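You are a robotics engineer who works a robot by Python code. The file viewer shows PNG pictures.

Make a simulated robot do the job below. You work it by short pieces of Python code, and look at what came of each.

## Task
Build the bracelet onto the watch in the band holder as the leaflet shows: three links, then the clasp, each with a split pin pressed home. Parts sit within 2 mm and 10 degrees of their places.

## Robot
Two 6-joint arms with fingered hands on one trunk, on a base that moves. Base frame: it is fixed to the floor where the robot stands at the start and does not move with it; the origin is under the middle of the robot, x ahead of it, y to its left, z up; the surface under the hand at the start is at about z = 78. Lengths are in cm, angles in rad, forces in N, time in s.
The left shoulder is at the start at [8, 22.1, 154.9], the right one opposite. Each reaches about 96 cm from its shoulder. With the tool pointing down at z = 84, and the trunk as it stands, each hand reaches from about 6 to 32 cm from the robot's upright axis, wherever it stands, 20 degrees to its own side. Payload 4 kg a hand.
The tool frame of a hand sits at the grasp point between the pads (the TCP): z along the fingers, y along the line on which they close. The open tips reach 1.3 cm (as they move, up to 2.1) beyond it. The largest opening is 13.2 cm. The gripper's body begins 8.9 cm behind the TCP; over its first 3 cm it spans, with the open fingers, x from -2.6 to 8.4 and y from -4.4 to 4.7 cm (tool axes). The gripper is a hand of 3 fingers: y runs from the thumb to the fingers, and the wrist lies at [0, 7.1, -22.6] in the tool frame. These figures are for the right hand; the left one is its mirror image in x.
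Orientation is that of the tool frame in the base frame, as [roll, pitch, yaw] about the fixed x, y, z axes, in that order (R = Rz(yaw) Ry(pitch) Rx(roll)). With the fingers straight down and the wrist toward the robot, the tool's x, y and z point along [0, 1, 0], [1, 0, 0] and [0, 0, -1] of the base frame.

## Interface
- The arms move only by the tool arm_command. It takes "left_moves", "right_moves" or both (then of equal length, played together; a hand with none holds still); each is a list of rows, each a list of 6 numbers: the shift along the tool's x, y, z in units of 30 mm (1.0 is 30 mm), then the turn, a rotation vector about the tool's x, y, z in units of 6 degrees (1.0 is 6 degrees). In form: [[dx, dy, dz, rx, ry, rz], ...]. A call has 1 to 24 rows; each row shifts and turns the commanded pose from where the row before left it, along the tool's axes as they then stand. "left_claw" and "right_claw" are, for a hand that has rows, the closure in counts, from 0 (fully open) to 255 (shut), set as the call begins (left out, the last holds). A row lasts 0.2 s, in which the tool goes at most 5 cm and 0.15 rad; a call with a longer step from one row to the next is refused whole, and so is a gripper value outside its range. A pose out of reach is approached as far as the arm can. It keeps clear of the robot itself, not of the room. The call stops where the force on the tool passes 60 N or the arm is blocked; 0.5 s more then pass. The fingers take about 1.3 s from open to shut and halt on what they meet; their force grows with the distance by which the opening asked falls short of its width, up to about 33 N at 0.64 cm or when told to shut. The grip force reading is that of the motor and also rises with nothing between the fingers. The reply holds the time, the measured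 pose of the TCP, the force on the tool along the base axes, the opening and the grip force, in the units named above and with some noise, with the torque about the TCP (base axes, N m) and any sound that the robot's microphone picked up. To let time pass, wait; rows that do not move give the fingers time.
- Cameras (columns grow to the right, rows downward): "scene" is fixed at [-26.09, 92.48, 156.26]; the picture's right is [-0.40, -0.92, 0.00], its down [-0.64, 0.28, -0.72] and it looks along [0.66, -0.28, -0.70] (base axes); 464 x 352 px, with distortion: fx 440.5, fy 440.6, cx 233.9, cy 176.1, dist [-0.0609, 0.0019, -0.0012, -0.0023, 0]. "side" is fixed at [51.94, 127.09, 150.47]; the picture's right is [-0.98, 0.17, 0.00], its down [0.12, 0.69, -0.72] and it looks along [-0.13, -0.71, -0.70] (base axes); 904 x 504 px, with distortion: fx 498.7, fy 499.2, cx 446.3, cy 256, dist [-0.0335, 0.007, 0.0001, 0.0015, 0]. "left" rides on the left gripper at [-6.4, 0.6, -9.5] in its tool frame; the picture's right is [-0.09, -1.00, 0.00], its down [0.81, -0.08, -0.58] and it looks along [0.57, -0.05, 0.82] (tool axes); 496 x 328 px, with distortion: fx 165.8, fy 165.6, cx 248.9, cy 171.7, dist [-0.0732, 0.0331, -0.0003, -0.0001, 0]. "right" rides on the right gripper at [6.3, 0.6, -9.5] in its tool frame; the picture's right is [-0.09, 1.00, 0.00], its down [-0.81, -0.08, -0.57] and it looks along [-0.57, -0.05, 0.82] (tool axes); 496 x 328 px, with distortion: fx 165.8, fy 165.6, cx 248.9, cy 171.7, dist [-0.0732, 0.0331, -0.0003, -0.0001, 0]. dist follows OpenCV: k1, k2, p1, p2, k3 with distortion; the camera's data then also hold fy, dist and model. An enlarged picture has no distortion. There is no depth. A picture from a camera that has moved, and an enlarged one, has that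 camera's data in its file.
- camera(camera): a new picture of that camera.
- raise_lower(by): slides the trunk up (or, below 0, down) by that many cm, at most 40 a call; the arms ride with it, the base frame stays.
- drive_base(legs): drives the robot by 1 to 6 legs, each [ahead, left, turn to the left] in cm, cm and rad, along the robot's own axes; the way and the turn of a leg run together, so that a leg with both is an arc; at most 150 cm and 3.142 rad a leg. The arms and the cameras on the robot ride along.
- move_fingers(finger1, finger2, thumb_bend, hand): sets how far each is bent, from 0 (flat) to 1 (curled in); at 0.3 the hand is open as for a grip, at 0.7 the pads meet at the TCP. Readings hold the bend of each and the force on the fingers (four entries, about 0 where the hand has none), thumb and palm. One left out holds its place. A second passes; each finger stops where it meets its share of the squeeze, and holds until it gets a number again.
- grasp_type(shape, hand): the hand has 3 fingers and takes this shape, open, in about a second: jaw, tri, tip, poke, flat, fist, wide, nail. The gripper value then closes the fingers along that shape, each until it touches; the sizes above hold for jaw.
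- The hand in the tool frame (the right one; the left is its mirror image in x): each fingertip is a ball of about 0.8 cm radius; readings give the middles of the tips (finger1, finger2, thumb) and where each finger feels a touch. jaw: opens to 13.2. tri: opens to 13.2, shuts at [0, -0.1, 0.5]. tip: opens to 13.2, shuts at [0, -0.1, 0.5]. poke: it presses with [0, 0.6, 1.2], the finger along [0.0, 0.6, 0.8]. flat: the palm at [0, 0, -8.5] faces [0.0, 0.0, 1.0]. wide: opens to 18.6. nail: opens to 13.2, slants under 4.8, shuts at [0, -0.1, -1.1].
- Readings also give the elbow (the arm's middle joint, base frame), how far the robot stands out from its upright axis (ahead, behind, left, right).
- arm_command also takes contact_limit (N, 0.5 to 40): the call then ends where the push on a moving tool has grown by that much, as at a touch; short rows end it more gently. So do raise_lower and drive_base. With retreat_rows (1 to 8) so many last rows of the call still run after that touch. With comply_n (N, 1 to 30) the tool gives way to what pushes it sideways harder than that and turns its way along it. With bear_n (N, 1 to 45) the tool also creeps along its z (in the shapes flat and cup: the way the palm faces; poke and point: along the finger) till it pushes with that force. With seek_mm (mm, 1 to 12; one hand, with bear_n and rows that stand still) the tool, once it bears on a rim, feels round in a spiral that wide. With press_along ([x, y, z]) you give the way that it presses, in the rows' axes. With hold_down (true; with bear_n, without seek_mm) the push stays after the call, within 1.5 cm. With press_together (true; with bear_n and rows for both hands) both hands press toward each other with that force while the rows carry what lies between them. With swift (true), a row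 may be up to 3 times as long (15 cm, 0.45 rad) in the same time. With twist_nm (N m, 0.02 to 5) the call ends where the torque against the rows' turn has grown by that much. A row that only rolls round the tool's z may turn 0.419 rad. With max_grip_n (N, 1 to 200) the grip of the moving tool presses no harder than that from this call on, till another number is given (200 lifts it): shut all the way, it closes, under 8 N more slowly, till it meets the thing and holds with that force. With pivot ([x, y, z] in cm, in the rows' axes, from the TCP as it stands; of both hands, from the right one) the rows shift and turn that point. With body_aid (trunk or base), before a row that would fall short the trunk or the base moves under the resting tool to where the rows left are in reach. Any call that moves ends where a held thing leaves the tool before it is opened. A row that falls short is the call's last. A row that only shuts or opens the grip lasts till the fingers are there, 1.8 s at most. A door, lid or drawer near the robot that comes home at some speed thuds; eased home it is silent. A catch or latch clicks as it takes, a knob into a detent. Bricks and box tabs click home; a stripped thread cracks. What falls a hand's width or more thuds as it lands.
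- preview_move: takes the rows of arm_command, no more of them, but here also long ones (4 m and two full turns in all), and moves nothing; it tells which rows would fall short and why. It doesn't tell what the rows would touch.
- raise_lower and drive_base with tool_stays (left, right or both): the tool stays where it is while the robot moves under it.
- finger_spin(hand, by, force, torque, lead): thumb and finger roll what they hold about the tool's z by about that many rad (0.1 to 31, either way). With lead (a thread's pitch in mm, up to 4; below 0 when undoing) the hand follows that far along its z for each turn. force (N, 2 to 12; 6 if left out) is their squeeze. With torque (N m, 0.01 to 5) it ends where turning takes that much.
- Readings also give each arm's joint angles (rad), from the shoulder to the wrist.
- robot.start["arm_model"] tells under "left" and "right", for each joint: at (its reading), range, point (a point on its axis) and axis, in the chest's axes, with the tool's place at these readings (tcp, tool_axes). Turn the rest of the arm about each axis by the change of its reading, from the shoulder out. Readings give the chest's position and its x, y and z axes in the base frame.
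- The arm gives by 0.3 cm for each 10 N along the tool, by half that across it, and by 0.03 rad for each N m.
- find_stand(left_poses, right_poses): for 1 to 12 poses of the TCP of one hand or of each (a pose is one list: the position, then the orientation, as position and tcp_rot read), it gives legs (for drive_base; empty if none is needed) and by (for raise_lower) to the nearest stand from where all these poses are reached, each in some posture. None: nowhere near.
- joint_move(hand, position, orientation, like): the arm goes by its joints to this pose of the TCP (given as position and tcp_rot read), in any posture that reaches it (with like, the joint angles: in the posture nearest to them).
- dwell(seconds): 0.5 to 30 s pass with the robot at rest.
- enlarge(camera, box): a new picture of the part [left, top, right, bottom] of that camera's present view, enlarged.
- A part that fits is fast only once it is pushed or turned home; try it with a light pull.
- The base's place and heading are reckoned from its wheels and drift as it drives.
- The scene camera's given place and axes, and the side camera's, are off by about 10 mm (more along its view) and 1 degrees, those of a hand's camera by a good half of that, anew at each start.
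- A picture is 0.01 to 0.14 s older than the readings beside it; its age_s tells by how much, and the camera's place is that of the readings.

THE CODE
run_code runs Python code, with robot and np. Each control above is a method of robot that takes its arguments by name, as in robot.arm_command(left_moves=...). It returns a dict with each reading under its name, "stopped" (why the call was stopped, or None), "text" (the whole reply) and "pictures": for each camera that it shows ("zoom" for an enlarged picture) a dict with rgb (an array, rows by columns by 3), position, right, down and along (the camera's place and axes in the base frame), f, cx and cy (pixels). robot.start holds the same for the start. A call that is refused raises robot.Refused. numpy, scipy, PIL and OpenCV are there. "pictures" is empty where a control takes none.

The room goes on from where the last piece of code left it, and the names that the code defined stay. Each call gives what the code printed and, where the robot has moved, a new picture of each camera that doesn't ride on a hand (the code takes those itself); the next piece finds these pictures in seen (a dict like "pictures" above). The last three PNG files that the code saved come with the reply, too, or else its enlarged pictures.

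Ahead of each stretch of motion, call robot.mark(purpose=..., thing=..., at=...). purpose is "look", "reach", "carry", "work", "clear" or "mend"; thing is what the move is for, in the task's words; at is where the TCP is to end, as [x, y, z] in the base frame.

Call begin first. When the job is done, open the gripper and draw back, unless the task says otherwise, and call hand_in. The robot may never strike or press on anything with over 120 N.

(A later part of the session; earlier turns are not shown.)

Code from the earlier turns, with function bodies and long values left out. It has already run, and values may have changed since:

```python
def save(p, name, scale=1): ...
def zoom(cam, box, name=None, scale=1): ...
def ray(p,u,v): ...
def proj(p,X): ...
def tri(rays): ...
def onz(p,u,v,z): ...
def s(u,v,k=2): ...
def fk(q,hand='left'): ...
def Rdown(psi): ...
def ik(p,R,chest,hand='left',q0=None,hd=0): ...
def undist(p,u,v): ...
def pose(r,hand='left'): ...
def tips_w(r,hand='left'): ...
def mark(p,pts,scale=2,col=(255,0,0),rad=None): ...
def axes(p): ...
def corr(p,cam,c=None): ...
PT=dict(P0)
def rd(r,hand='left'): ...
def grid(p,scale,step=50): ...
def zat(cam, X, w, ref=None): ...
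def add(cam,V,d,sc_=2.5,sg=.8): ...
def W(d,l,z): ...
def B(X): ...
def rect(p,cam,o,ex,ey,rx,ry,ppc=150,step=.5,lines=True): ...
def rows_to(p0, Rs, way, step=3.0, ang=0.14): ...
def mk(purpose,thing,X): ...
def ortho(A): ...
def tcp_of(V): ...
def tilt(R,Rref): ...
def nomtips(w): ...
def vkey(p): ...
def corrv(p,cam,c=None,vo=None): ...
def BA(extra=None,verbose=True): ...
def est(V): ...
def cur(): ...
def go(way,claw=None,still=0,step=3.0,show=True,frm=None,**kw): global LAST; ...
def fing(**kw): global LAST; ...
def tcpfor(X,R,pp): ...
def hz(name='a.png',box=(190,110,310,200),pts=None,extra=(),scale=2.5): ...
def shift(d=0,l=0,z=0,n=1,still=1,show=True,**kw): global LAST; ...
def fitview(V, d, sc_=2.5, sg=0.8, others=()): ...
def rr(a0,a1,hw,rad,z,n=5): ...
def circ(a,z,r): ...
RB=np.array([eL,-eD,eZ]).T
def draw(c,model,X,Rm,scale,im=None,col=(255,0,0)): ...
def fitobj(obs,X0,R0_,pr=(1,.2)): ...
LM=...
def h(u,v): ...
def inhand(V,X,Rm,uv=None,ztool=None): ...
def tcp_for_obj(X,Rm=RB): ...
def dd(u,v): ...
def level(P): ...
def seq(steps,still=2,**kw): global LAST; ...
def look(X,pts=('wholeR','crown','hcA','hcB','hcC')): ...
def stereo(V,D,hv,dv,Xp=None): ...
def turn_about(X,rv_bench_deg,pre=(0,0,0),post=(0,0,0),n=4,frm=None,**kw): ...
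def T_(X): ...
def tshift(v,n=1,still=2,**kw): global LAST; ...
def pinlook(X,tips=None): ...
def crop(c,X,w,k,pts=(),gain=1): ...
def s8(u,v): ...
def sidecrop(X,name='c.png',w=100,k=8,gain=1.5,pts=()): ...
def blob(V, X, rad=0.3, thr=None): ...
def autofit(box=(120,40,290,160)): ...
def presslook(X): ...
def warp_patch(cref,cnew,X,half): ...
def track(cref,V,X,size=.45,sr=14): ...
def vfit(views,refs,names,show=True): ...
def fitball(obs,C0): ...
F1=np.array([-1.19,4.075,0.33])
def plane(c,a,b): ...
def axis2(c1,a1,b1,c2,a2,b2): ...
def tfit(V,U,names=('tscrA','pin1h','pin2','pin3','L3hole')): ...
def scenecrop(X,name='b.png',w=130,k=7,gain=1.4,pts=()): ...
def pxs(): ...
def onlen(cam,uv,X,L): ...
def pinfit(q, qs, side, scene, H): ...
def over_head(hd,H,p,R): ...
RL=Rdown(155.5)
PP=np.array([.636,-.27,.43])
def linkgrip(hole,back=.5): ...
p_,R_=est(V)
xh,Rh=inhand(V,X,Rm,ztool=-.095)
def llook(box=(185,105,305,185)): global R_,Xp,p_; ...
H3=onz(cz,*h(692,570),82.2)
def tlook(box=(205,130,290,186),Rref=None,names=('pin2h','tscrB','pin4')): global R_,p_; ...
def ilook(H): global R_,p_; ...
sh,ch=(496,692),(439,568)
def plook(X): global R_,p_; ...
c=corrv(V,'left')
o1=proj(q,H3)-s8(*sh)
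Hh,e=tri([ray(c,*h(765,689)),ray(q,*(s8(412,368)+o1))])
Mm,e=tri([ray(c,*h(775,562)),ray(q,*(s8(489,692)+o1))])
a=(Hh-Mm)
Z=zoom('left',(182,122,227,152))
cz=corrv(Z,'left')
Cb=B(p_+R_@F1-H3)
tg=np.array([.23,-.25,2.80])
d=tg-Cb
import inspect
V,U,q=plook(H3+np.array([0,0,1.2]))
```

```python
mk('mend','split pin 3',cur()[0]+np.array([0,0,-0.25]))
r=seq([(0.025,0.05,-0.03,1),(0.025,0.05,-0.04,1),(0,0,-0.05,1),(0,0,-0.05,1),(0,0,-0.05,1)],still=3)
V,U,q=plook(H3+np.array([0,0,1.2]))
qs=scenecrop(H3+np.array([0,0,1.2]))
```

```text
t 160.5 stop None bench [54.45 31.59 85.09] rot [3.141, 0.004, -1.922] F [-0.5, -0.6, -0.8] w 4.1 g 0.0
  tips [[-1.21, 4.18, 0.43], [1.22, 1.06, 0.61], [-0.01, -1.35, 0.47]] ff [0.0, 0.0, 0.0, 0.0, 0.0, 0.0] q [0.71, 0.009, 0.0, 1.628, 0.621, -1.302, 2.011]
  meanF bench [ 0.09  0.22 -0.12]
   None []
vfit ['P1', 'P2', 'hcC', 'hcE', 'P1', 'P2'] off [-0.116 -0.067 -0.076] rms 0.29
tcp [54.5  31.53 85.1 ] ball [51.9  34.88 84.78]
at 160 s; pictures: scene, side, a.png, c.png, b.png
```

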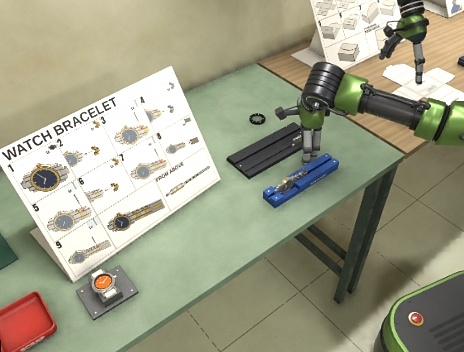

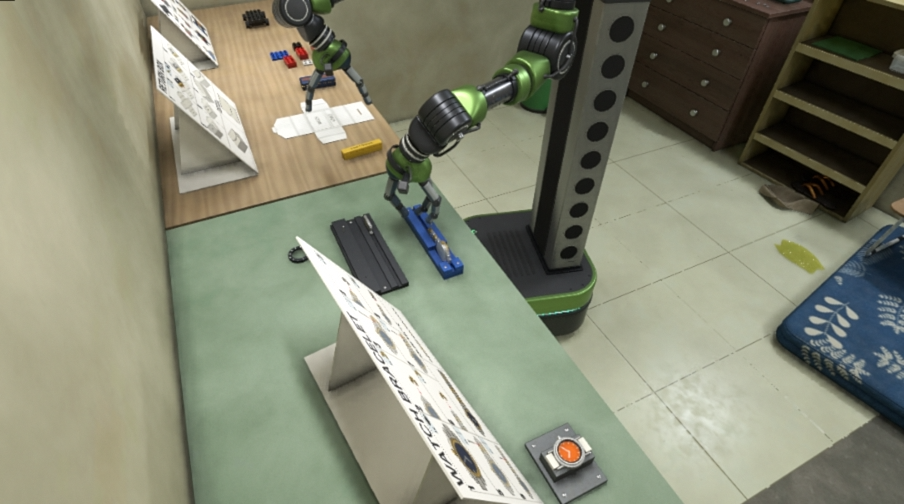

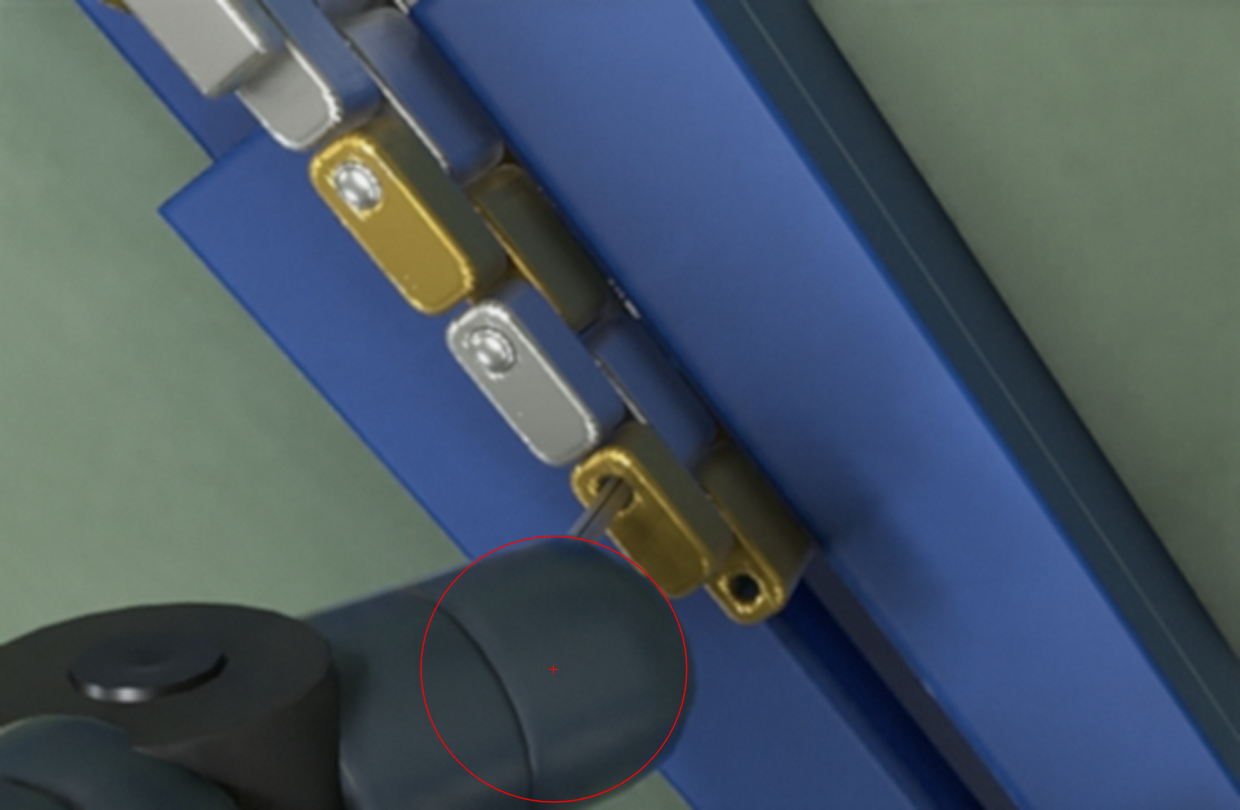

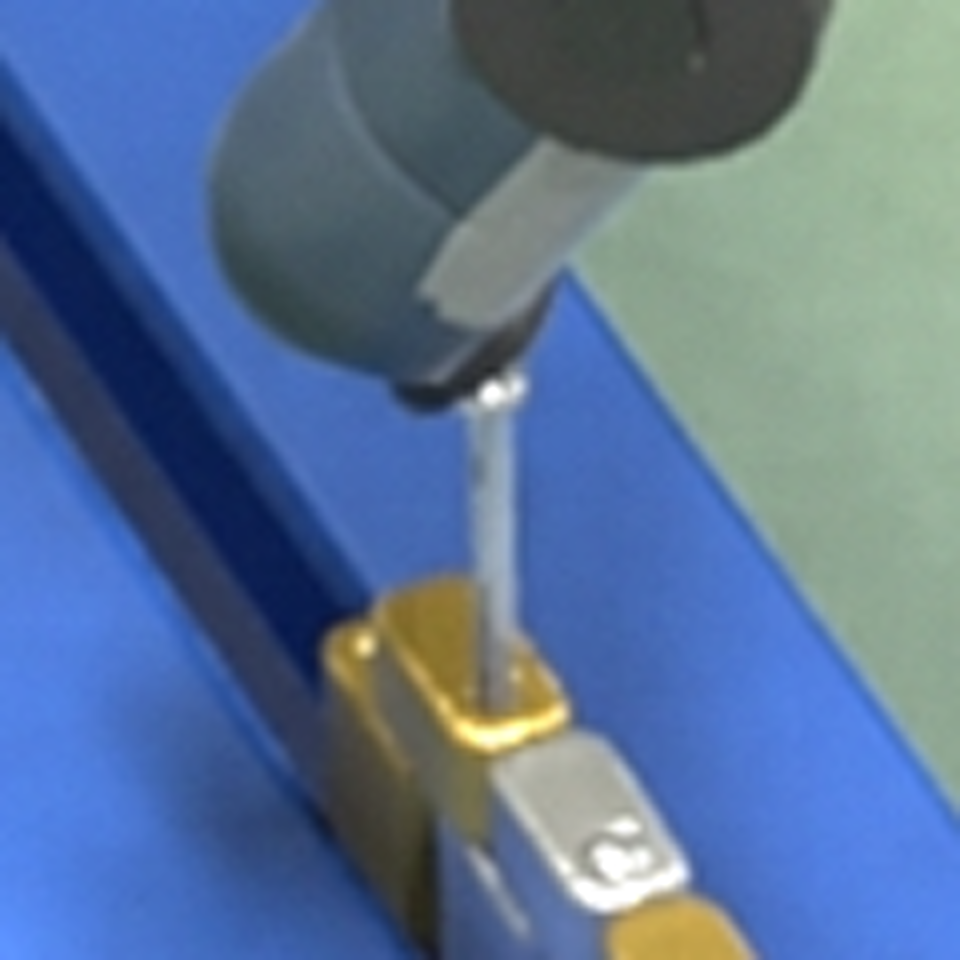

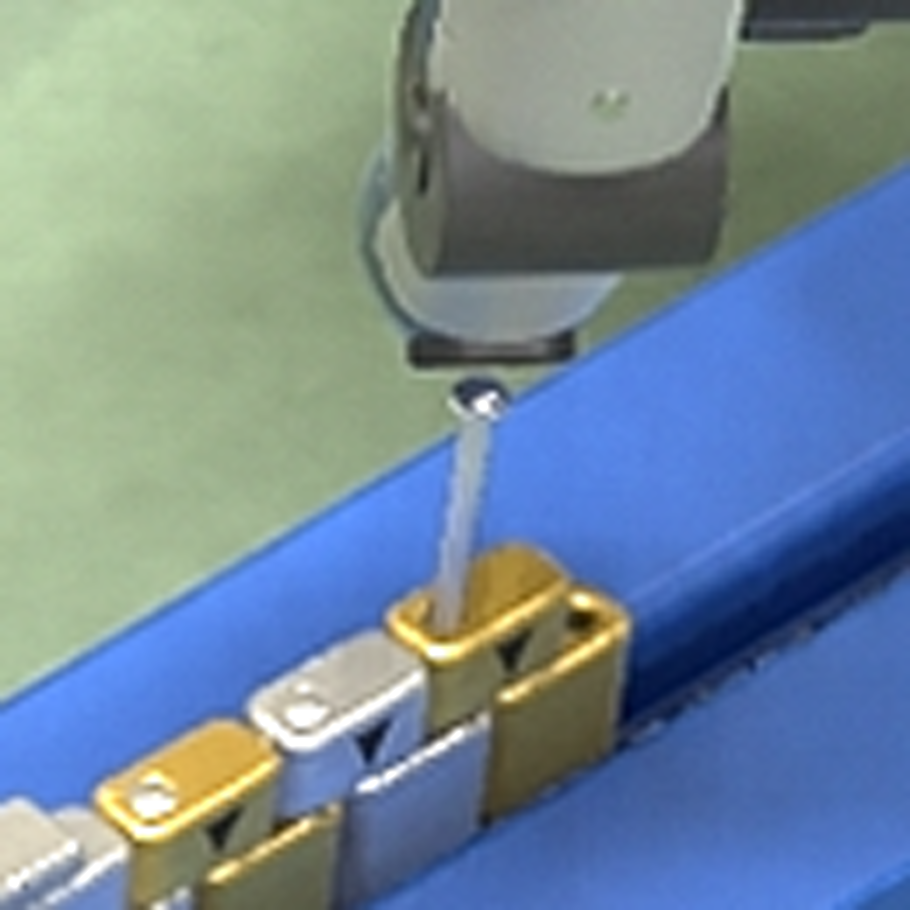

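```python
def lean(q,qs,sp,cp,H,sh=None,ch=None,ks=8,kc=7):
    # px in the upscaled crops; hole offsets taken from given hole px
    f=lambda p,k:np.array([(p[0]+.5)/k-.5,(p[1]+.5)/k-.5])
    o1=np.array(proj(q,H))-f(sh,ks); o2=np.array(proj(qs,H))-f(ch,kc)
    X=tri([ray(q,*(f(sp,ks)+o1)),ray(qs,*(f(cp,kc)+o2))])
    e=None
    if isinstance(X,tuple): X,e=X
    d=B(X)-B(H)
    print('offs',(o1*ks).round(0),(o2*kc).round(0),'head-H',d.round(3),'lean deg',np.degrees(np.arctan2(d[:2],d[2])).round(1),'e',e)
    return X
print(np.array(proj(q,H3))*8+3.5,np.array(proj(qs,H3))*7+3)
Xh=lean(q,qs,(493,390),(482,398),H3,(496,692),(443,622))
```

```text
[492.20587458 696.74913295] [439.44880587 613.95748484]
offs [-4.  5.] [-4. -8.] head-H [-0.005 -0.039  1.734] lean deg [-0.2 -1.3] e [0.03607543182451926, 0.03607543182453309]
at 160 s; pictures: none, as the robot has not moved
```

```python
from PIL import Image, ImageDraw
def overlay(q,k,H,off,name,gain=1.4,h=1.735):
    im=Image.fromarray(np.clip(q['rgb']*gain,0,255).astype(np.uint8)).resize((q['rgb'].shape[1]*k,q['rgb'].shape[0]*k),Image.BICUBIC)
    d=ImageDraw.Draw(im)
    a=(np.array(proj(q,H))+.5)*k-.5+off; b=(np.array(proj(q,H+np.array([0,0,h])))+.5)*k-.5+off
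    d.line([tuple(a),tuple(b)],fill=(255,0,0),width=1)
    for p in (a,b): d.ellipse([p[0]-4,p[1]-4,p[0]+4,p[1]+4],outline=(255,0,0))
    print(a.round(),b.round())
    im.save(name)
overlay(q,8,H3,np.array([4,-5]),'c.png',gain=1.0)
overlay(qs,7,H3,np.array([4,8]),'b.png',gain=1.0)
print(B(H3))
for nm in ('P1','P2'):
    print(nm,(np.array(proj(qs,PT[nm]))+.5)*7-.5,(np.array(proj(q,PT[nm]))+.5)*8-.5)
```

```text
[496. 692.] [492. 388.]
[443. 622.] [474. 406.]
[51.62678731 35.18472889 82.2       ]
P1 [151.38889802 794.28905123] [ 729.64958525 1020.00672382]
P2 [298.15681803 703.8296467 ] [612.11962814 855.01416085]
at 160 s; pictures: c.png, b.png
```

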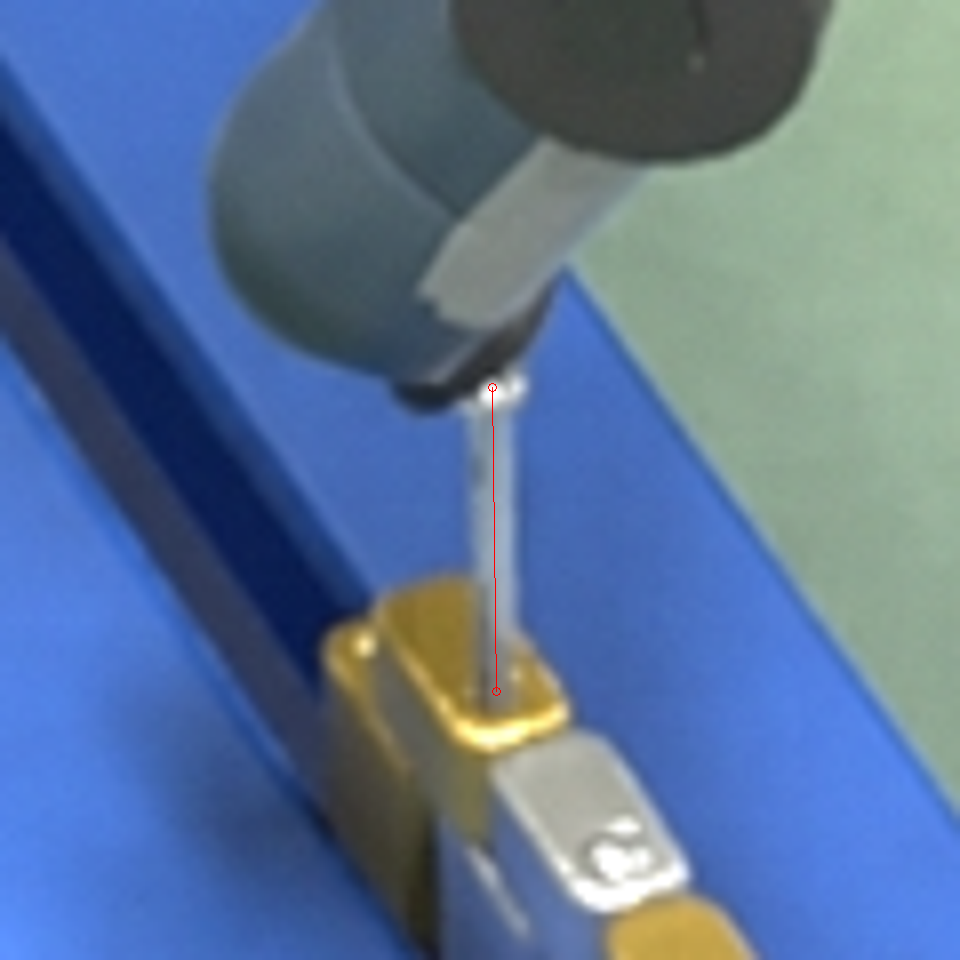

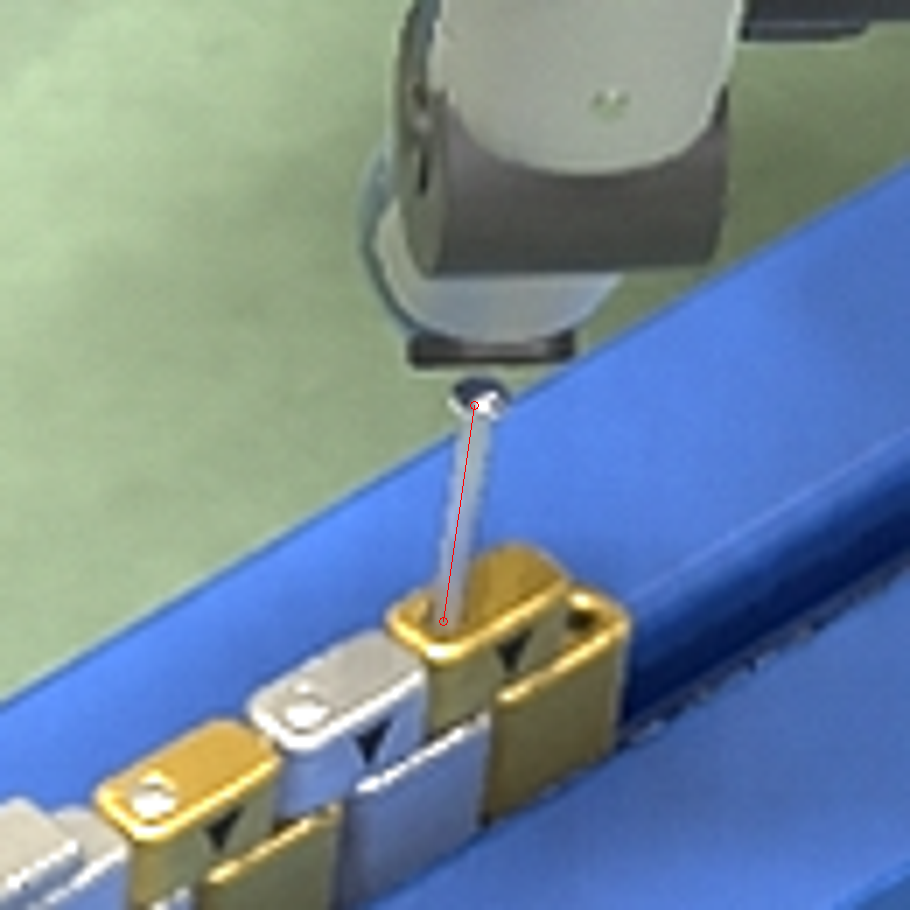

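```python
mk('reach','split pin 3',cur()[0]+W(-0.24,0.24,0.2)-W(0,0,0))
r=seq([(0.0,0.0,0.2,1),(-0.24,0.24,0.0,2)],still=2)
V,U,q=plook(H3+np.array([0,0,1.2]))
qs=scenecrop(H3+np.array([0,0,1.2]))
overlay(q,8,H3,np.array([4,-5]),'c.png',gain=1.0)
overlay(qs,7,H3,np.array([4,8]),'b.png',gain=1.0)
```

```text
t 161.5 stop None bench [54.28 31.84 85.32] rot [3.141, 0.004, -1.922] F [0.8, -0.8, 0.3] w 4.1 g 0.0
  tips [[-1.21, 4.18, 0.43], [1.22, 1.06, 0.61], [-0.01, -1.35, 0.47]] ff [0.1, 0.2, 0.0, 0.0, 0.0, 0.0] q [0.721, 0.005, 0.0, 1.635, 0.623, -1.312, 2.004]
  meanF bench [-0.02 -0.04  0.07]
   None []
vfit ['hcC', 'P1', 'P2', 'hcC', 'hcE', 'P1', 'P2'] off [ 0.046 -0.006 -0.051] rms 0.31
tcp [54.26 31.86 85.26] ball [51.65 35.21 84.93]
[496. 692.] [492. 388.]
[443. 622.] [474. 406.]
at 162 s; pictures: scene, side, a.png, c.png, b.png
```

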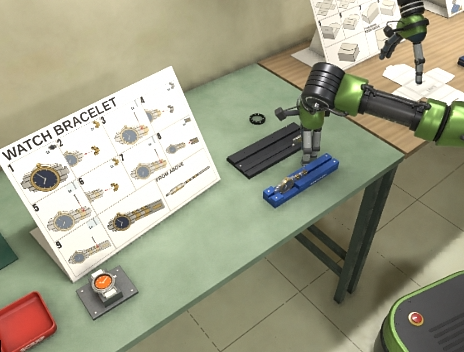

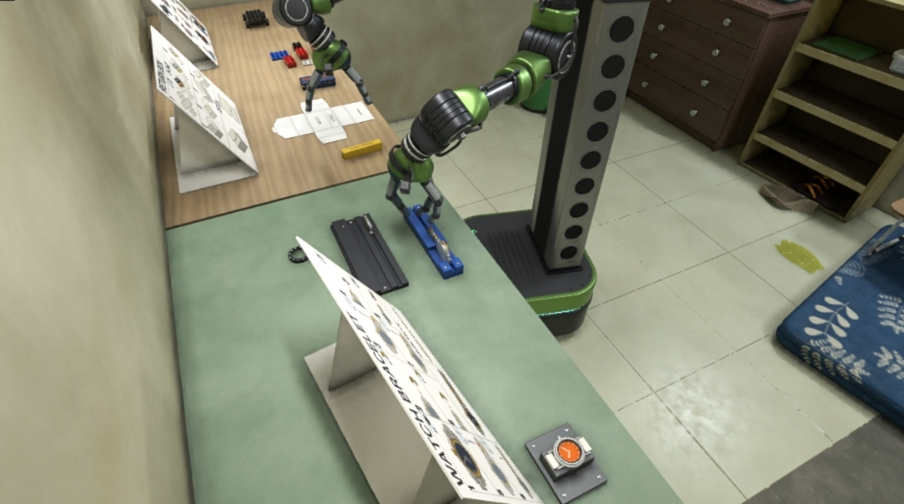

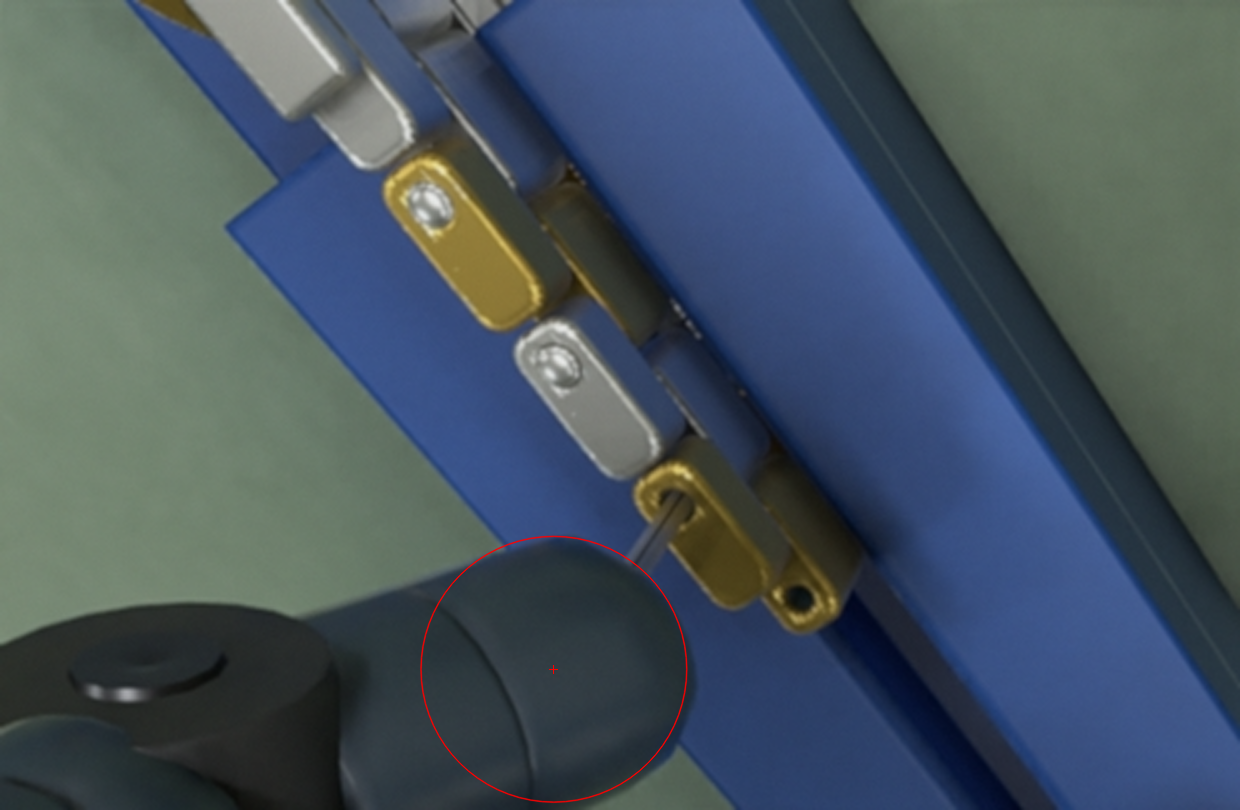

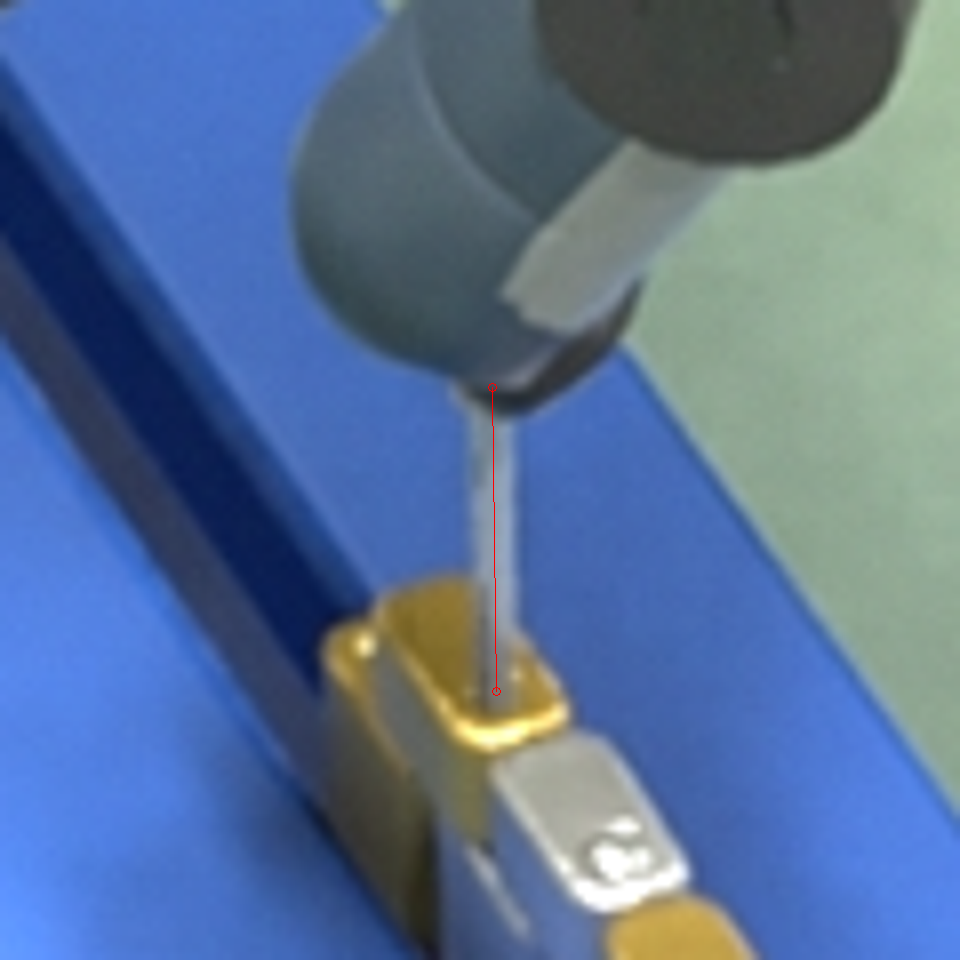

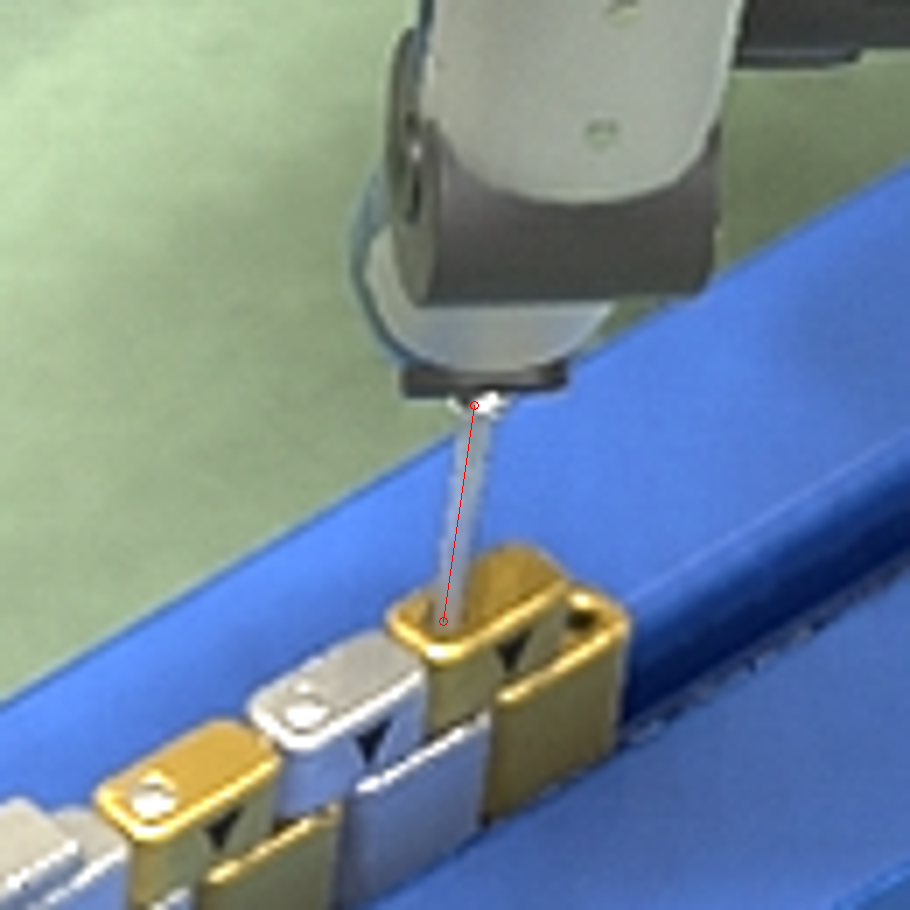

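```python
mk('work','split pin 3',cur()[0]+np.array([0,0,-2.0]))
r=seq([(-0.01,-0.01,-0.25,3),(-0.02,0,-0.45,4)],still=2,contact_limit=7)
V,U,q=plook(H3+np.array([0,0,1.2]))
qs=scenecrop(H3+np.array([0,0,1.2]))
```

```text
t 163.5 stop None bench [54.16 31.67 84.71] rot [3.139, 0.006, -1.923] F [0.0, 0.2, 1.5] w 4.09 g 1.3
  tips [[-1.21, 4.18, 0.43], [1.22, 1.06, 0.61], [-0.01, -1.35, 0.47]] ff [2.4, 0.0, 0.0, 0.1, 0.0, 0.0] q [0.719, 0.007, 0.0, 1.616, 0.623, -1.297, 1.997]
  meanF bench [ 0.08 -0.01  2.67]
   [[-1.12, 4.08, 1.3], None, None] []
vfit ['P1', 'P2', 'hcE', 'P1', 'P2'] off [0.067 0.016 0.004] rms 0.4
tcp [54.25 31.82 84.65] ball [51.65 35.17 84.32]
at 164 s; pictures: scene, side, a.png, c.png, b.png
```

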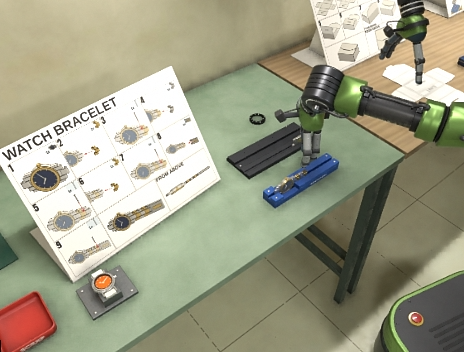

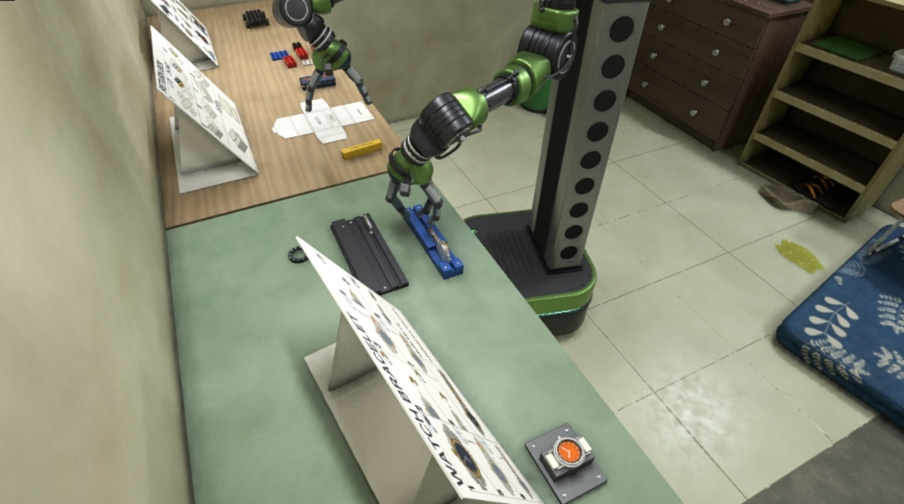

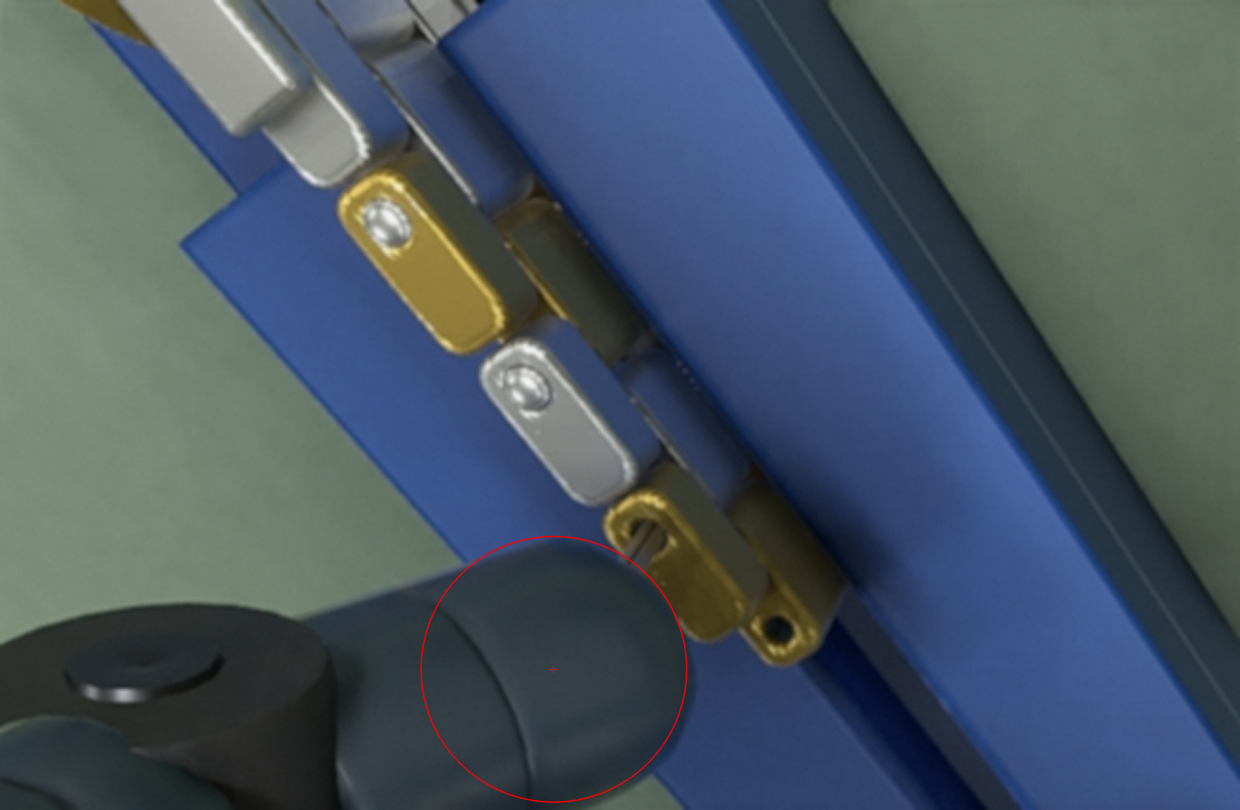

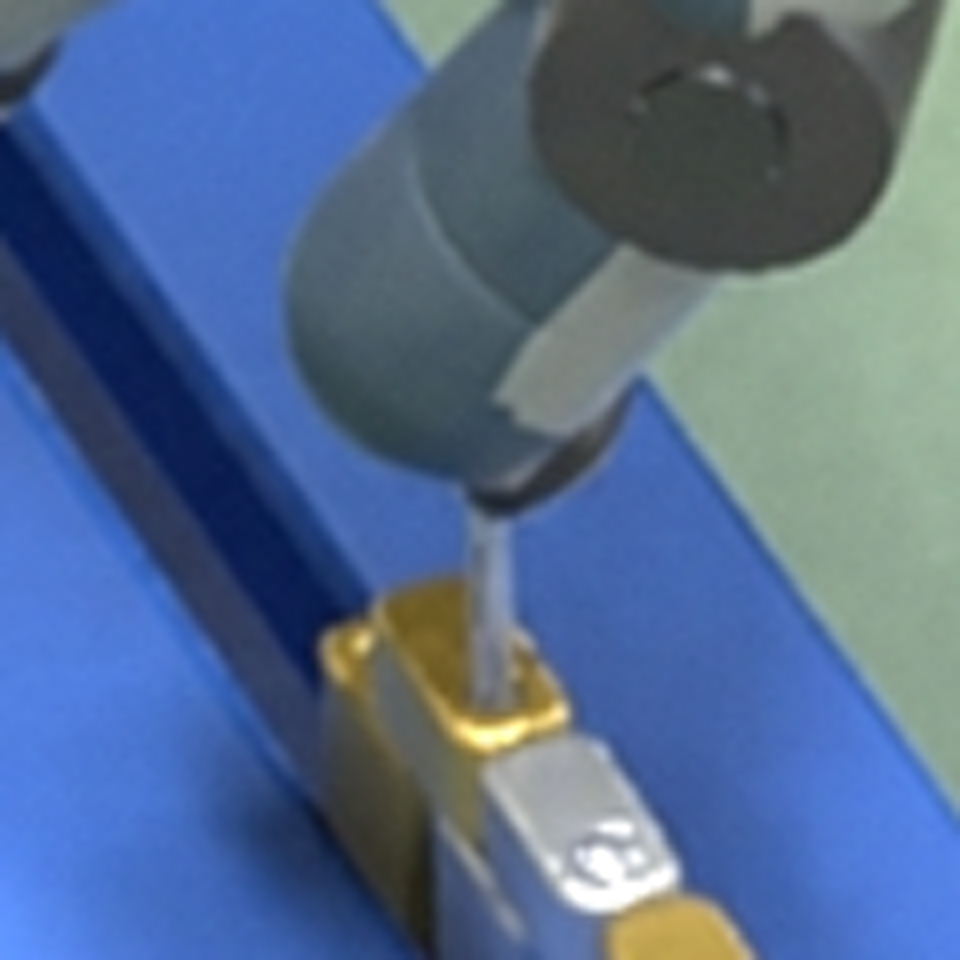

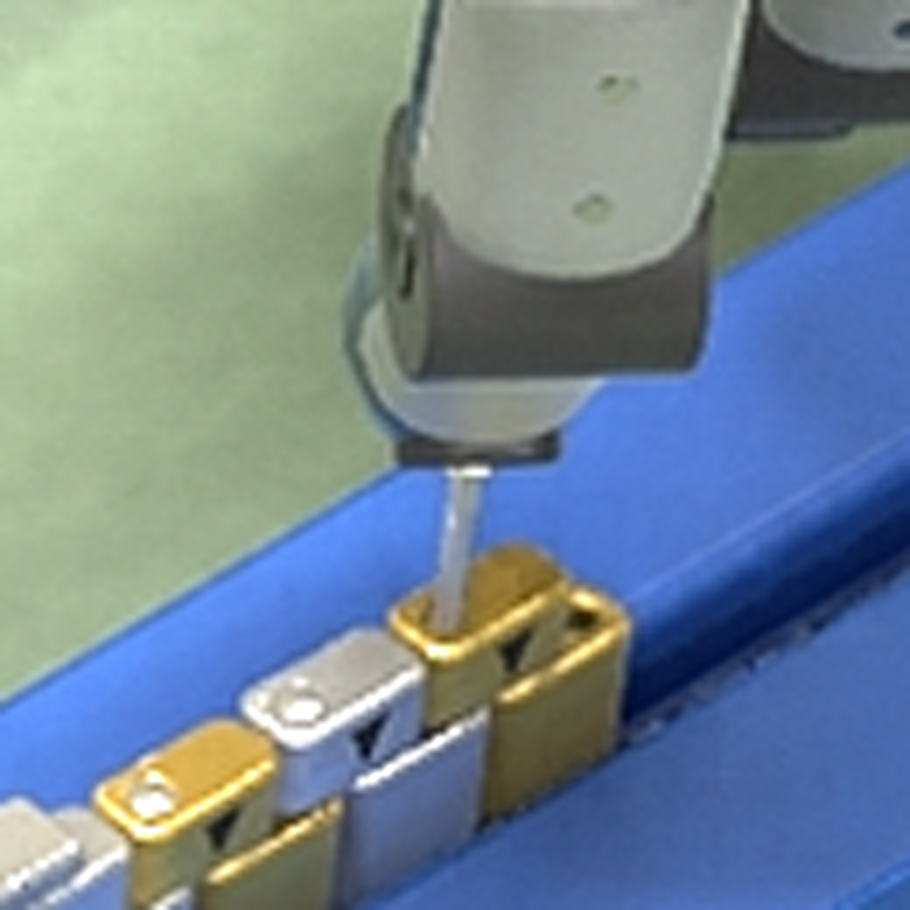

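```python
r=seq([(0,0,-1.0,5),(0,0,-0.45,5)],still=2,contact_limit=11)
print(r['text'][-600:])
V,U,q=plook(H3+np.array([0,0,1.2]))
```

```text
t 166.2 stop None bench [54.13 31.84 83.37] rot [3.137, 0.004, -1.923] F [-0.7, 1.1, 5.9] w 4.1 g 3.3
  tips [[-1.21, 4.18, 0.43], [1.22, 1.06, 0.61], [-0.01, -1.35, 0.47]] ff [5.9, 0.1, 0.0, 0.0, 0.0, 0.0] q [0.719, 0.012, 0.0, 1.574, 0.627, -1.271, 1.976]
  meanF bench [-0.28  0.18  6.07]
   [[-1.15, 4.08, 1.32], None, None] ['heard: snap']
e: 0.1
right_shape: jaw
right_bend: [0.3, 0.3, 0.3]
right_finger forces: [0.1, 0.0, 0.1, 0.1, 0.0, 0.0]
right_fingertips: [[1.16, 7.44, 0.49], [-1.25, 7.36, 0.45], [-0.02, -7.55, 0.38]]
right_joint angles: [-0.475, 0.845, 0.0, 0.55, 0.33, -2.014, 0.522]
right_elbow: [35.1, -7.95, 124.72]
left joints allow a turn about the tool's z of: [1.222, -0.698]
trunk travel left (down, up): [-72.1, 11.9]
robot x, y, heading: [0.21, 0.05, -0.0]
stands out: [71.4, 29.0, 54.1, 31.6]
chest position: [0.29, 0.14, 146.75]
chest axes: [[1.0, 0.0, -0.0021], [0.0, 1.0, -0.0009], [0.0021, 0.0009, 1.0]]
heard: snap
vfit ['P1', 'P2', 'hcC', 'hcE', 'P1', 'P2'] off [-0.023 -0.063 -0.079] rms 0.4
tcp [54.23 31.83 83.44] ball [51.63 35.19 83.12]
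at 166 s; pictures: scene, side, a.png, c.png
```

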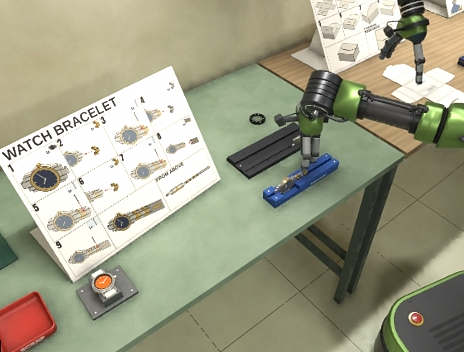

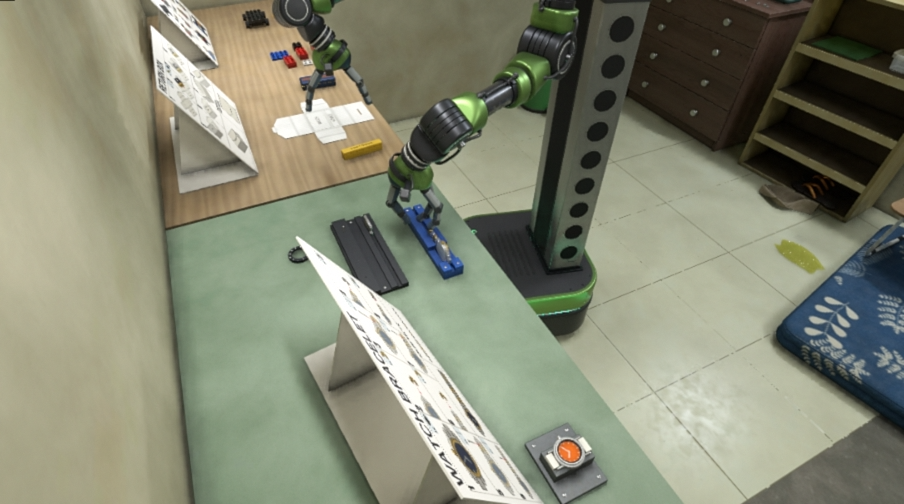

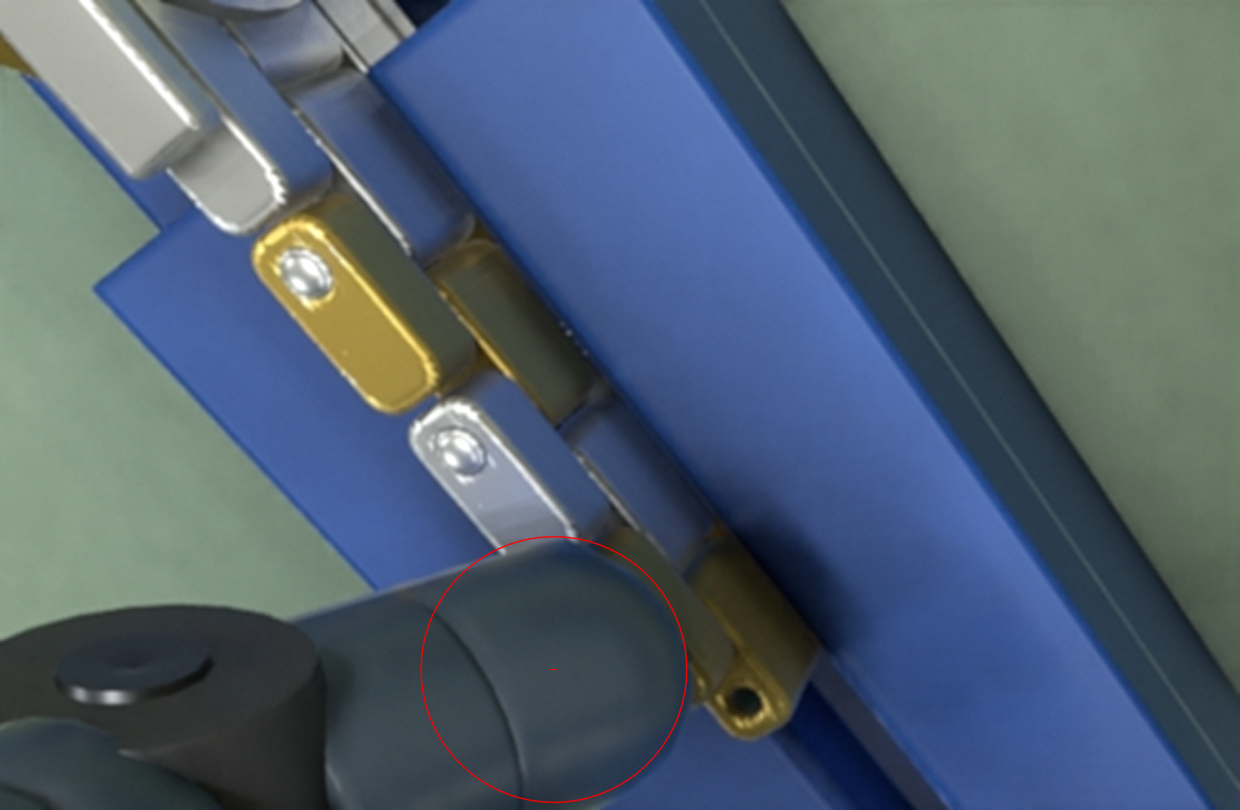

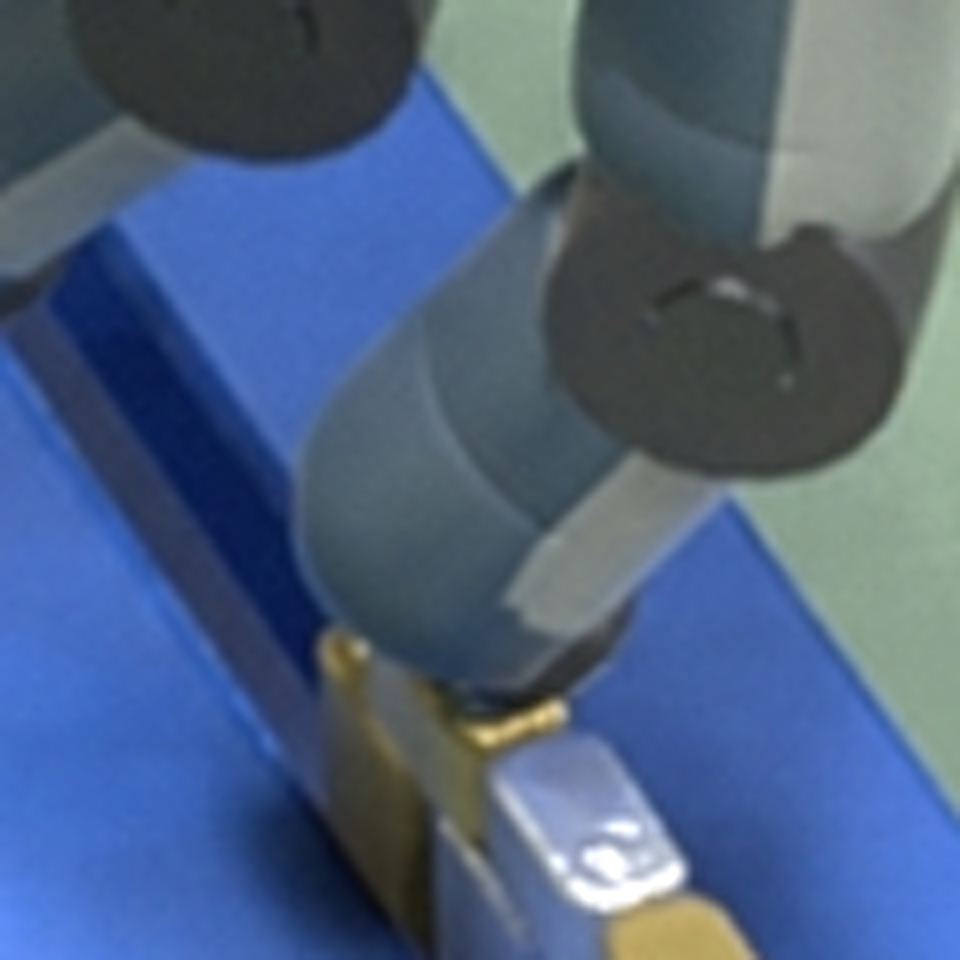

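```python
PT['P3']=W(51.62,35.185,82.2)
print({k:B(v).round(2) for k,v in PT.items()})
Xc=PT['Chole']+W(0,-1.8,-0.6)-W(0,0,0)
q=sidecrop(Xc,w=220,k=4,gain=1.3)
qs=scenecrop(Xc,w=200,k=5,gain=1.3)
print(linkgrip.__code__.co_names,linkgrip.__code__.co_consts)
print(PP,RL, xh, Rh)
```

```text
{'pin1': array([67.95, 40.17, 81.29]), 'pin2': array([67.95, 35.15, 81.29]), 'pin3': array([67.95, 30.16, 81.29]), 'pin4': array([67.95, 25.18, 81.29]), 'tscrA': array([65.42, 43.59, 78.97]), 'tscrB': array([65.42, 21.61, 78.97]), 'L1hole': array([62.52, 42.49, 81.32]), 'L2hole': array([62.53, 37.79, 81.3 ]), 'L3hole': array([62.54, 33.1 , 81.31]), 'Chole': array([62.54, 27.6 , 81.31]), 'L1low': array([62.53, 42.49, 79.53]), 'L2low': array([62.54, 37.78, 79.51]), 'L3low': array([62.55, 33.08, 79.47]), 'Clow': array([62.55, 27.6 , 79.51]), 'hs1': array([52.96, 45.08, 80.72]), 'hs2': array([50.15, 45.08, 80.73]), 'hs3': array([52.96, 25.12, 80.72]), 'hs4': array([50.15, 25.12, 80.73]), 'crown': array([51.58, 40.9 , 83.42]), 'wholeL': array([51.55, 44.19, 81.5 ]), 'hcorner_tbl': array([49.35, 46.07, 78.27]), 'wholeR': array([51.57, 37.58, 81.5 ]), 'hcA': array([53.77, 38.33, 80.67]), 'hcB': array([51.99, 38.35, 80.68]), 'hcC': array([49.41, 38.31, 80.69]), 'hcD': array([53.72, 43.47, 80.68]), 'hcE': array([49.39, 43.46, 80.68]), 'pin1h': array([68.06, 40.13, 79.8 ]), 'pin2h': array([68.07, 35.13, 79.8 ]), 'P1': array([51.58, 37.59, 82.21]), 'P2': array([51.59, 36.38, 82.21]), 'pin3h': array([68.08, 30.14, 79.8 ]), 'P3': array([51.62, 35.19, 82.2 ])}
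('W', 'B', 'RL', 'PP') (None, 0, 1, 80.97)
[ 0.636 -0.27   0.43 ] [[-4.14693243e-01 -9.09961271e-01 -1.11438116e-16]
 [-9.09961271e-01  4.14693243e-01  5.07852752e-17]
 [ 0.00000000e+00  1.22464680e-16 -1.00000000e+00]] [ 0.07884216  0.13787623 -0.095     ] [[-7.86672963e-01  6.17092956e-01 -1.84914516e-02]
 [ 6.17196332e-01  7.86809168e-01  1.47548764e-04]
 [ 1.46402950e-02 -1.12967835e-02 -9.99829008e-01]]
at 166 s; pictures: c.png, b.png
```

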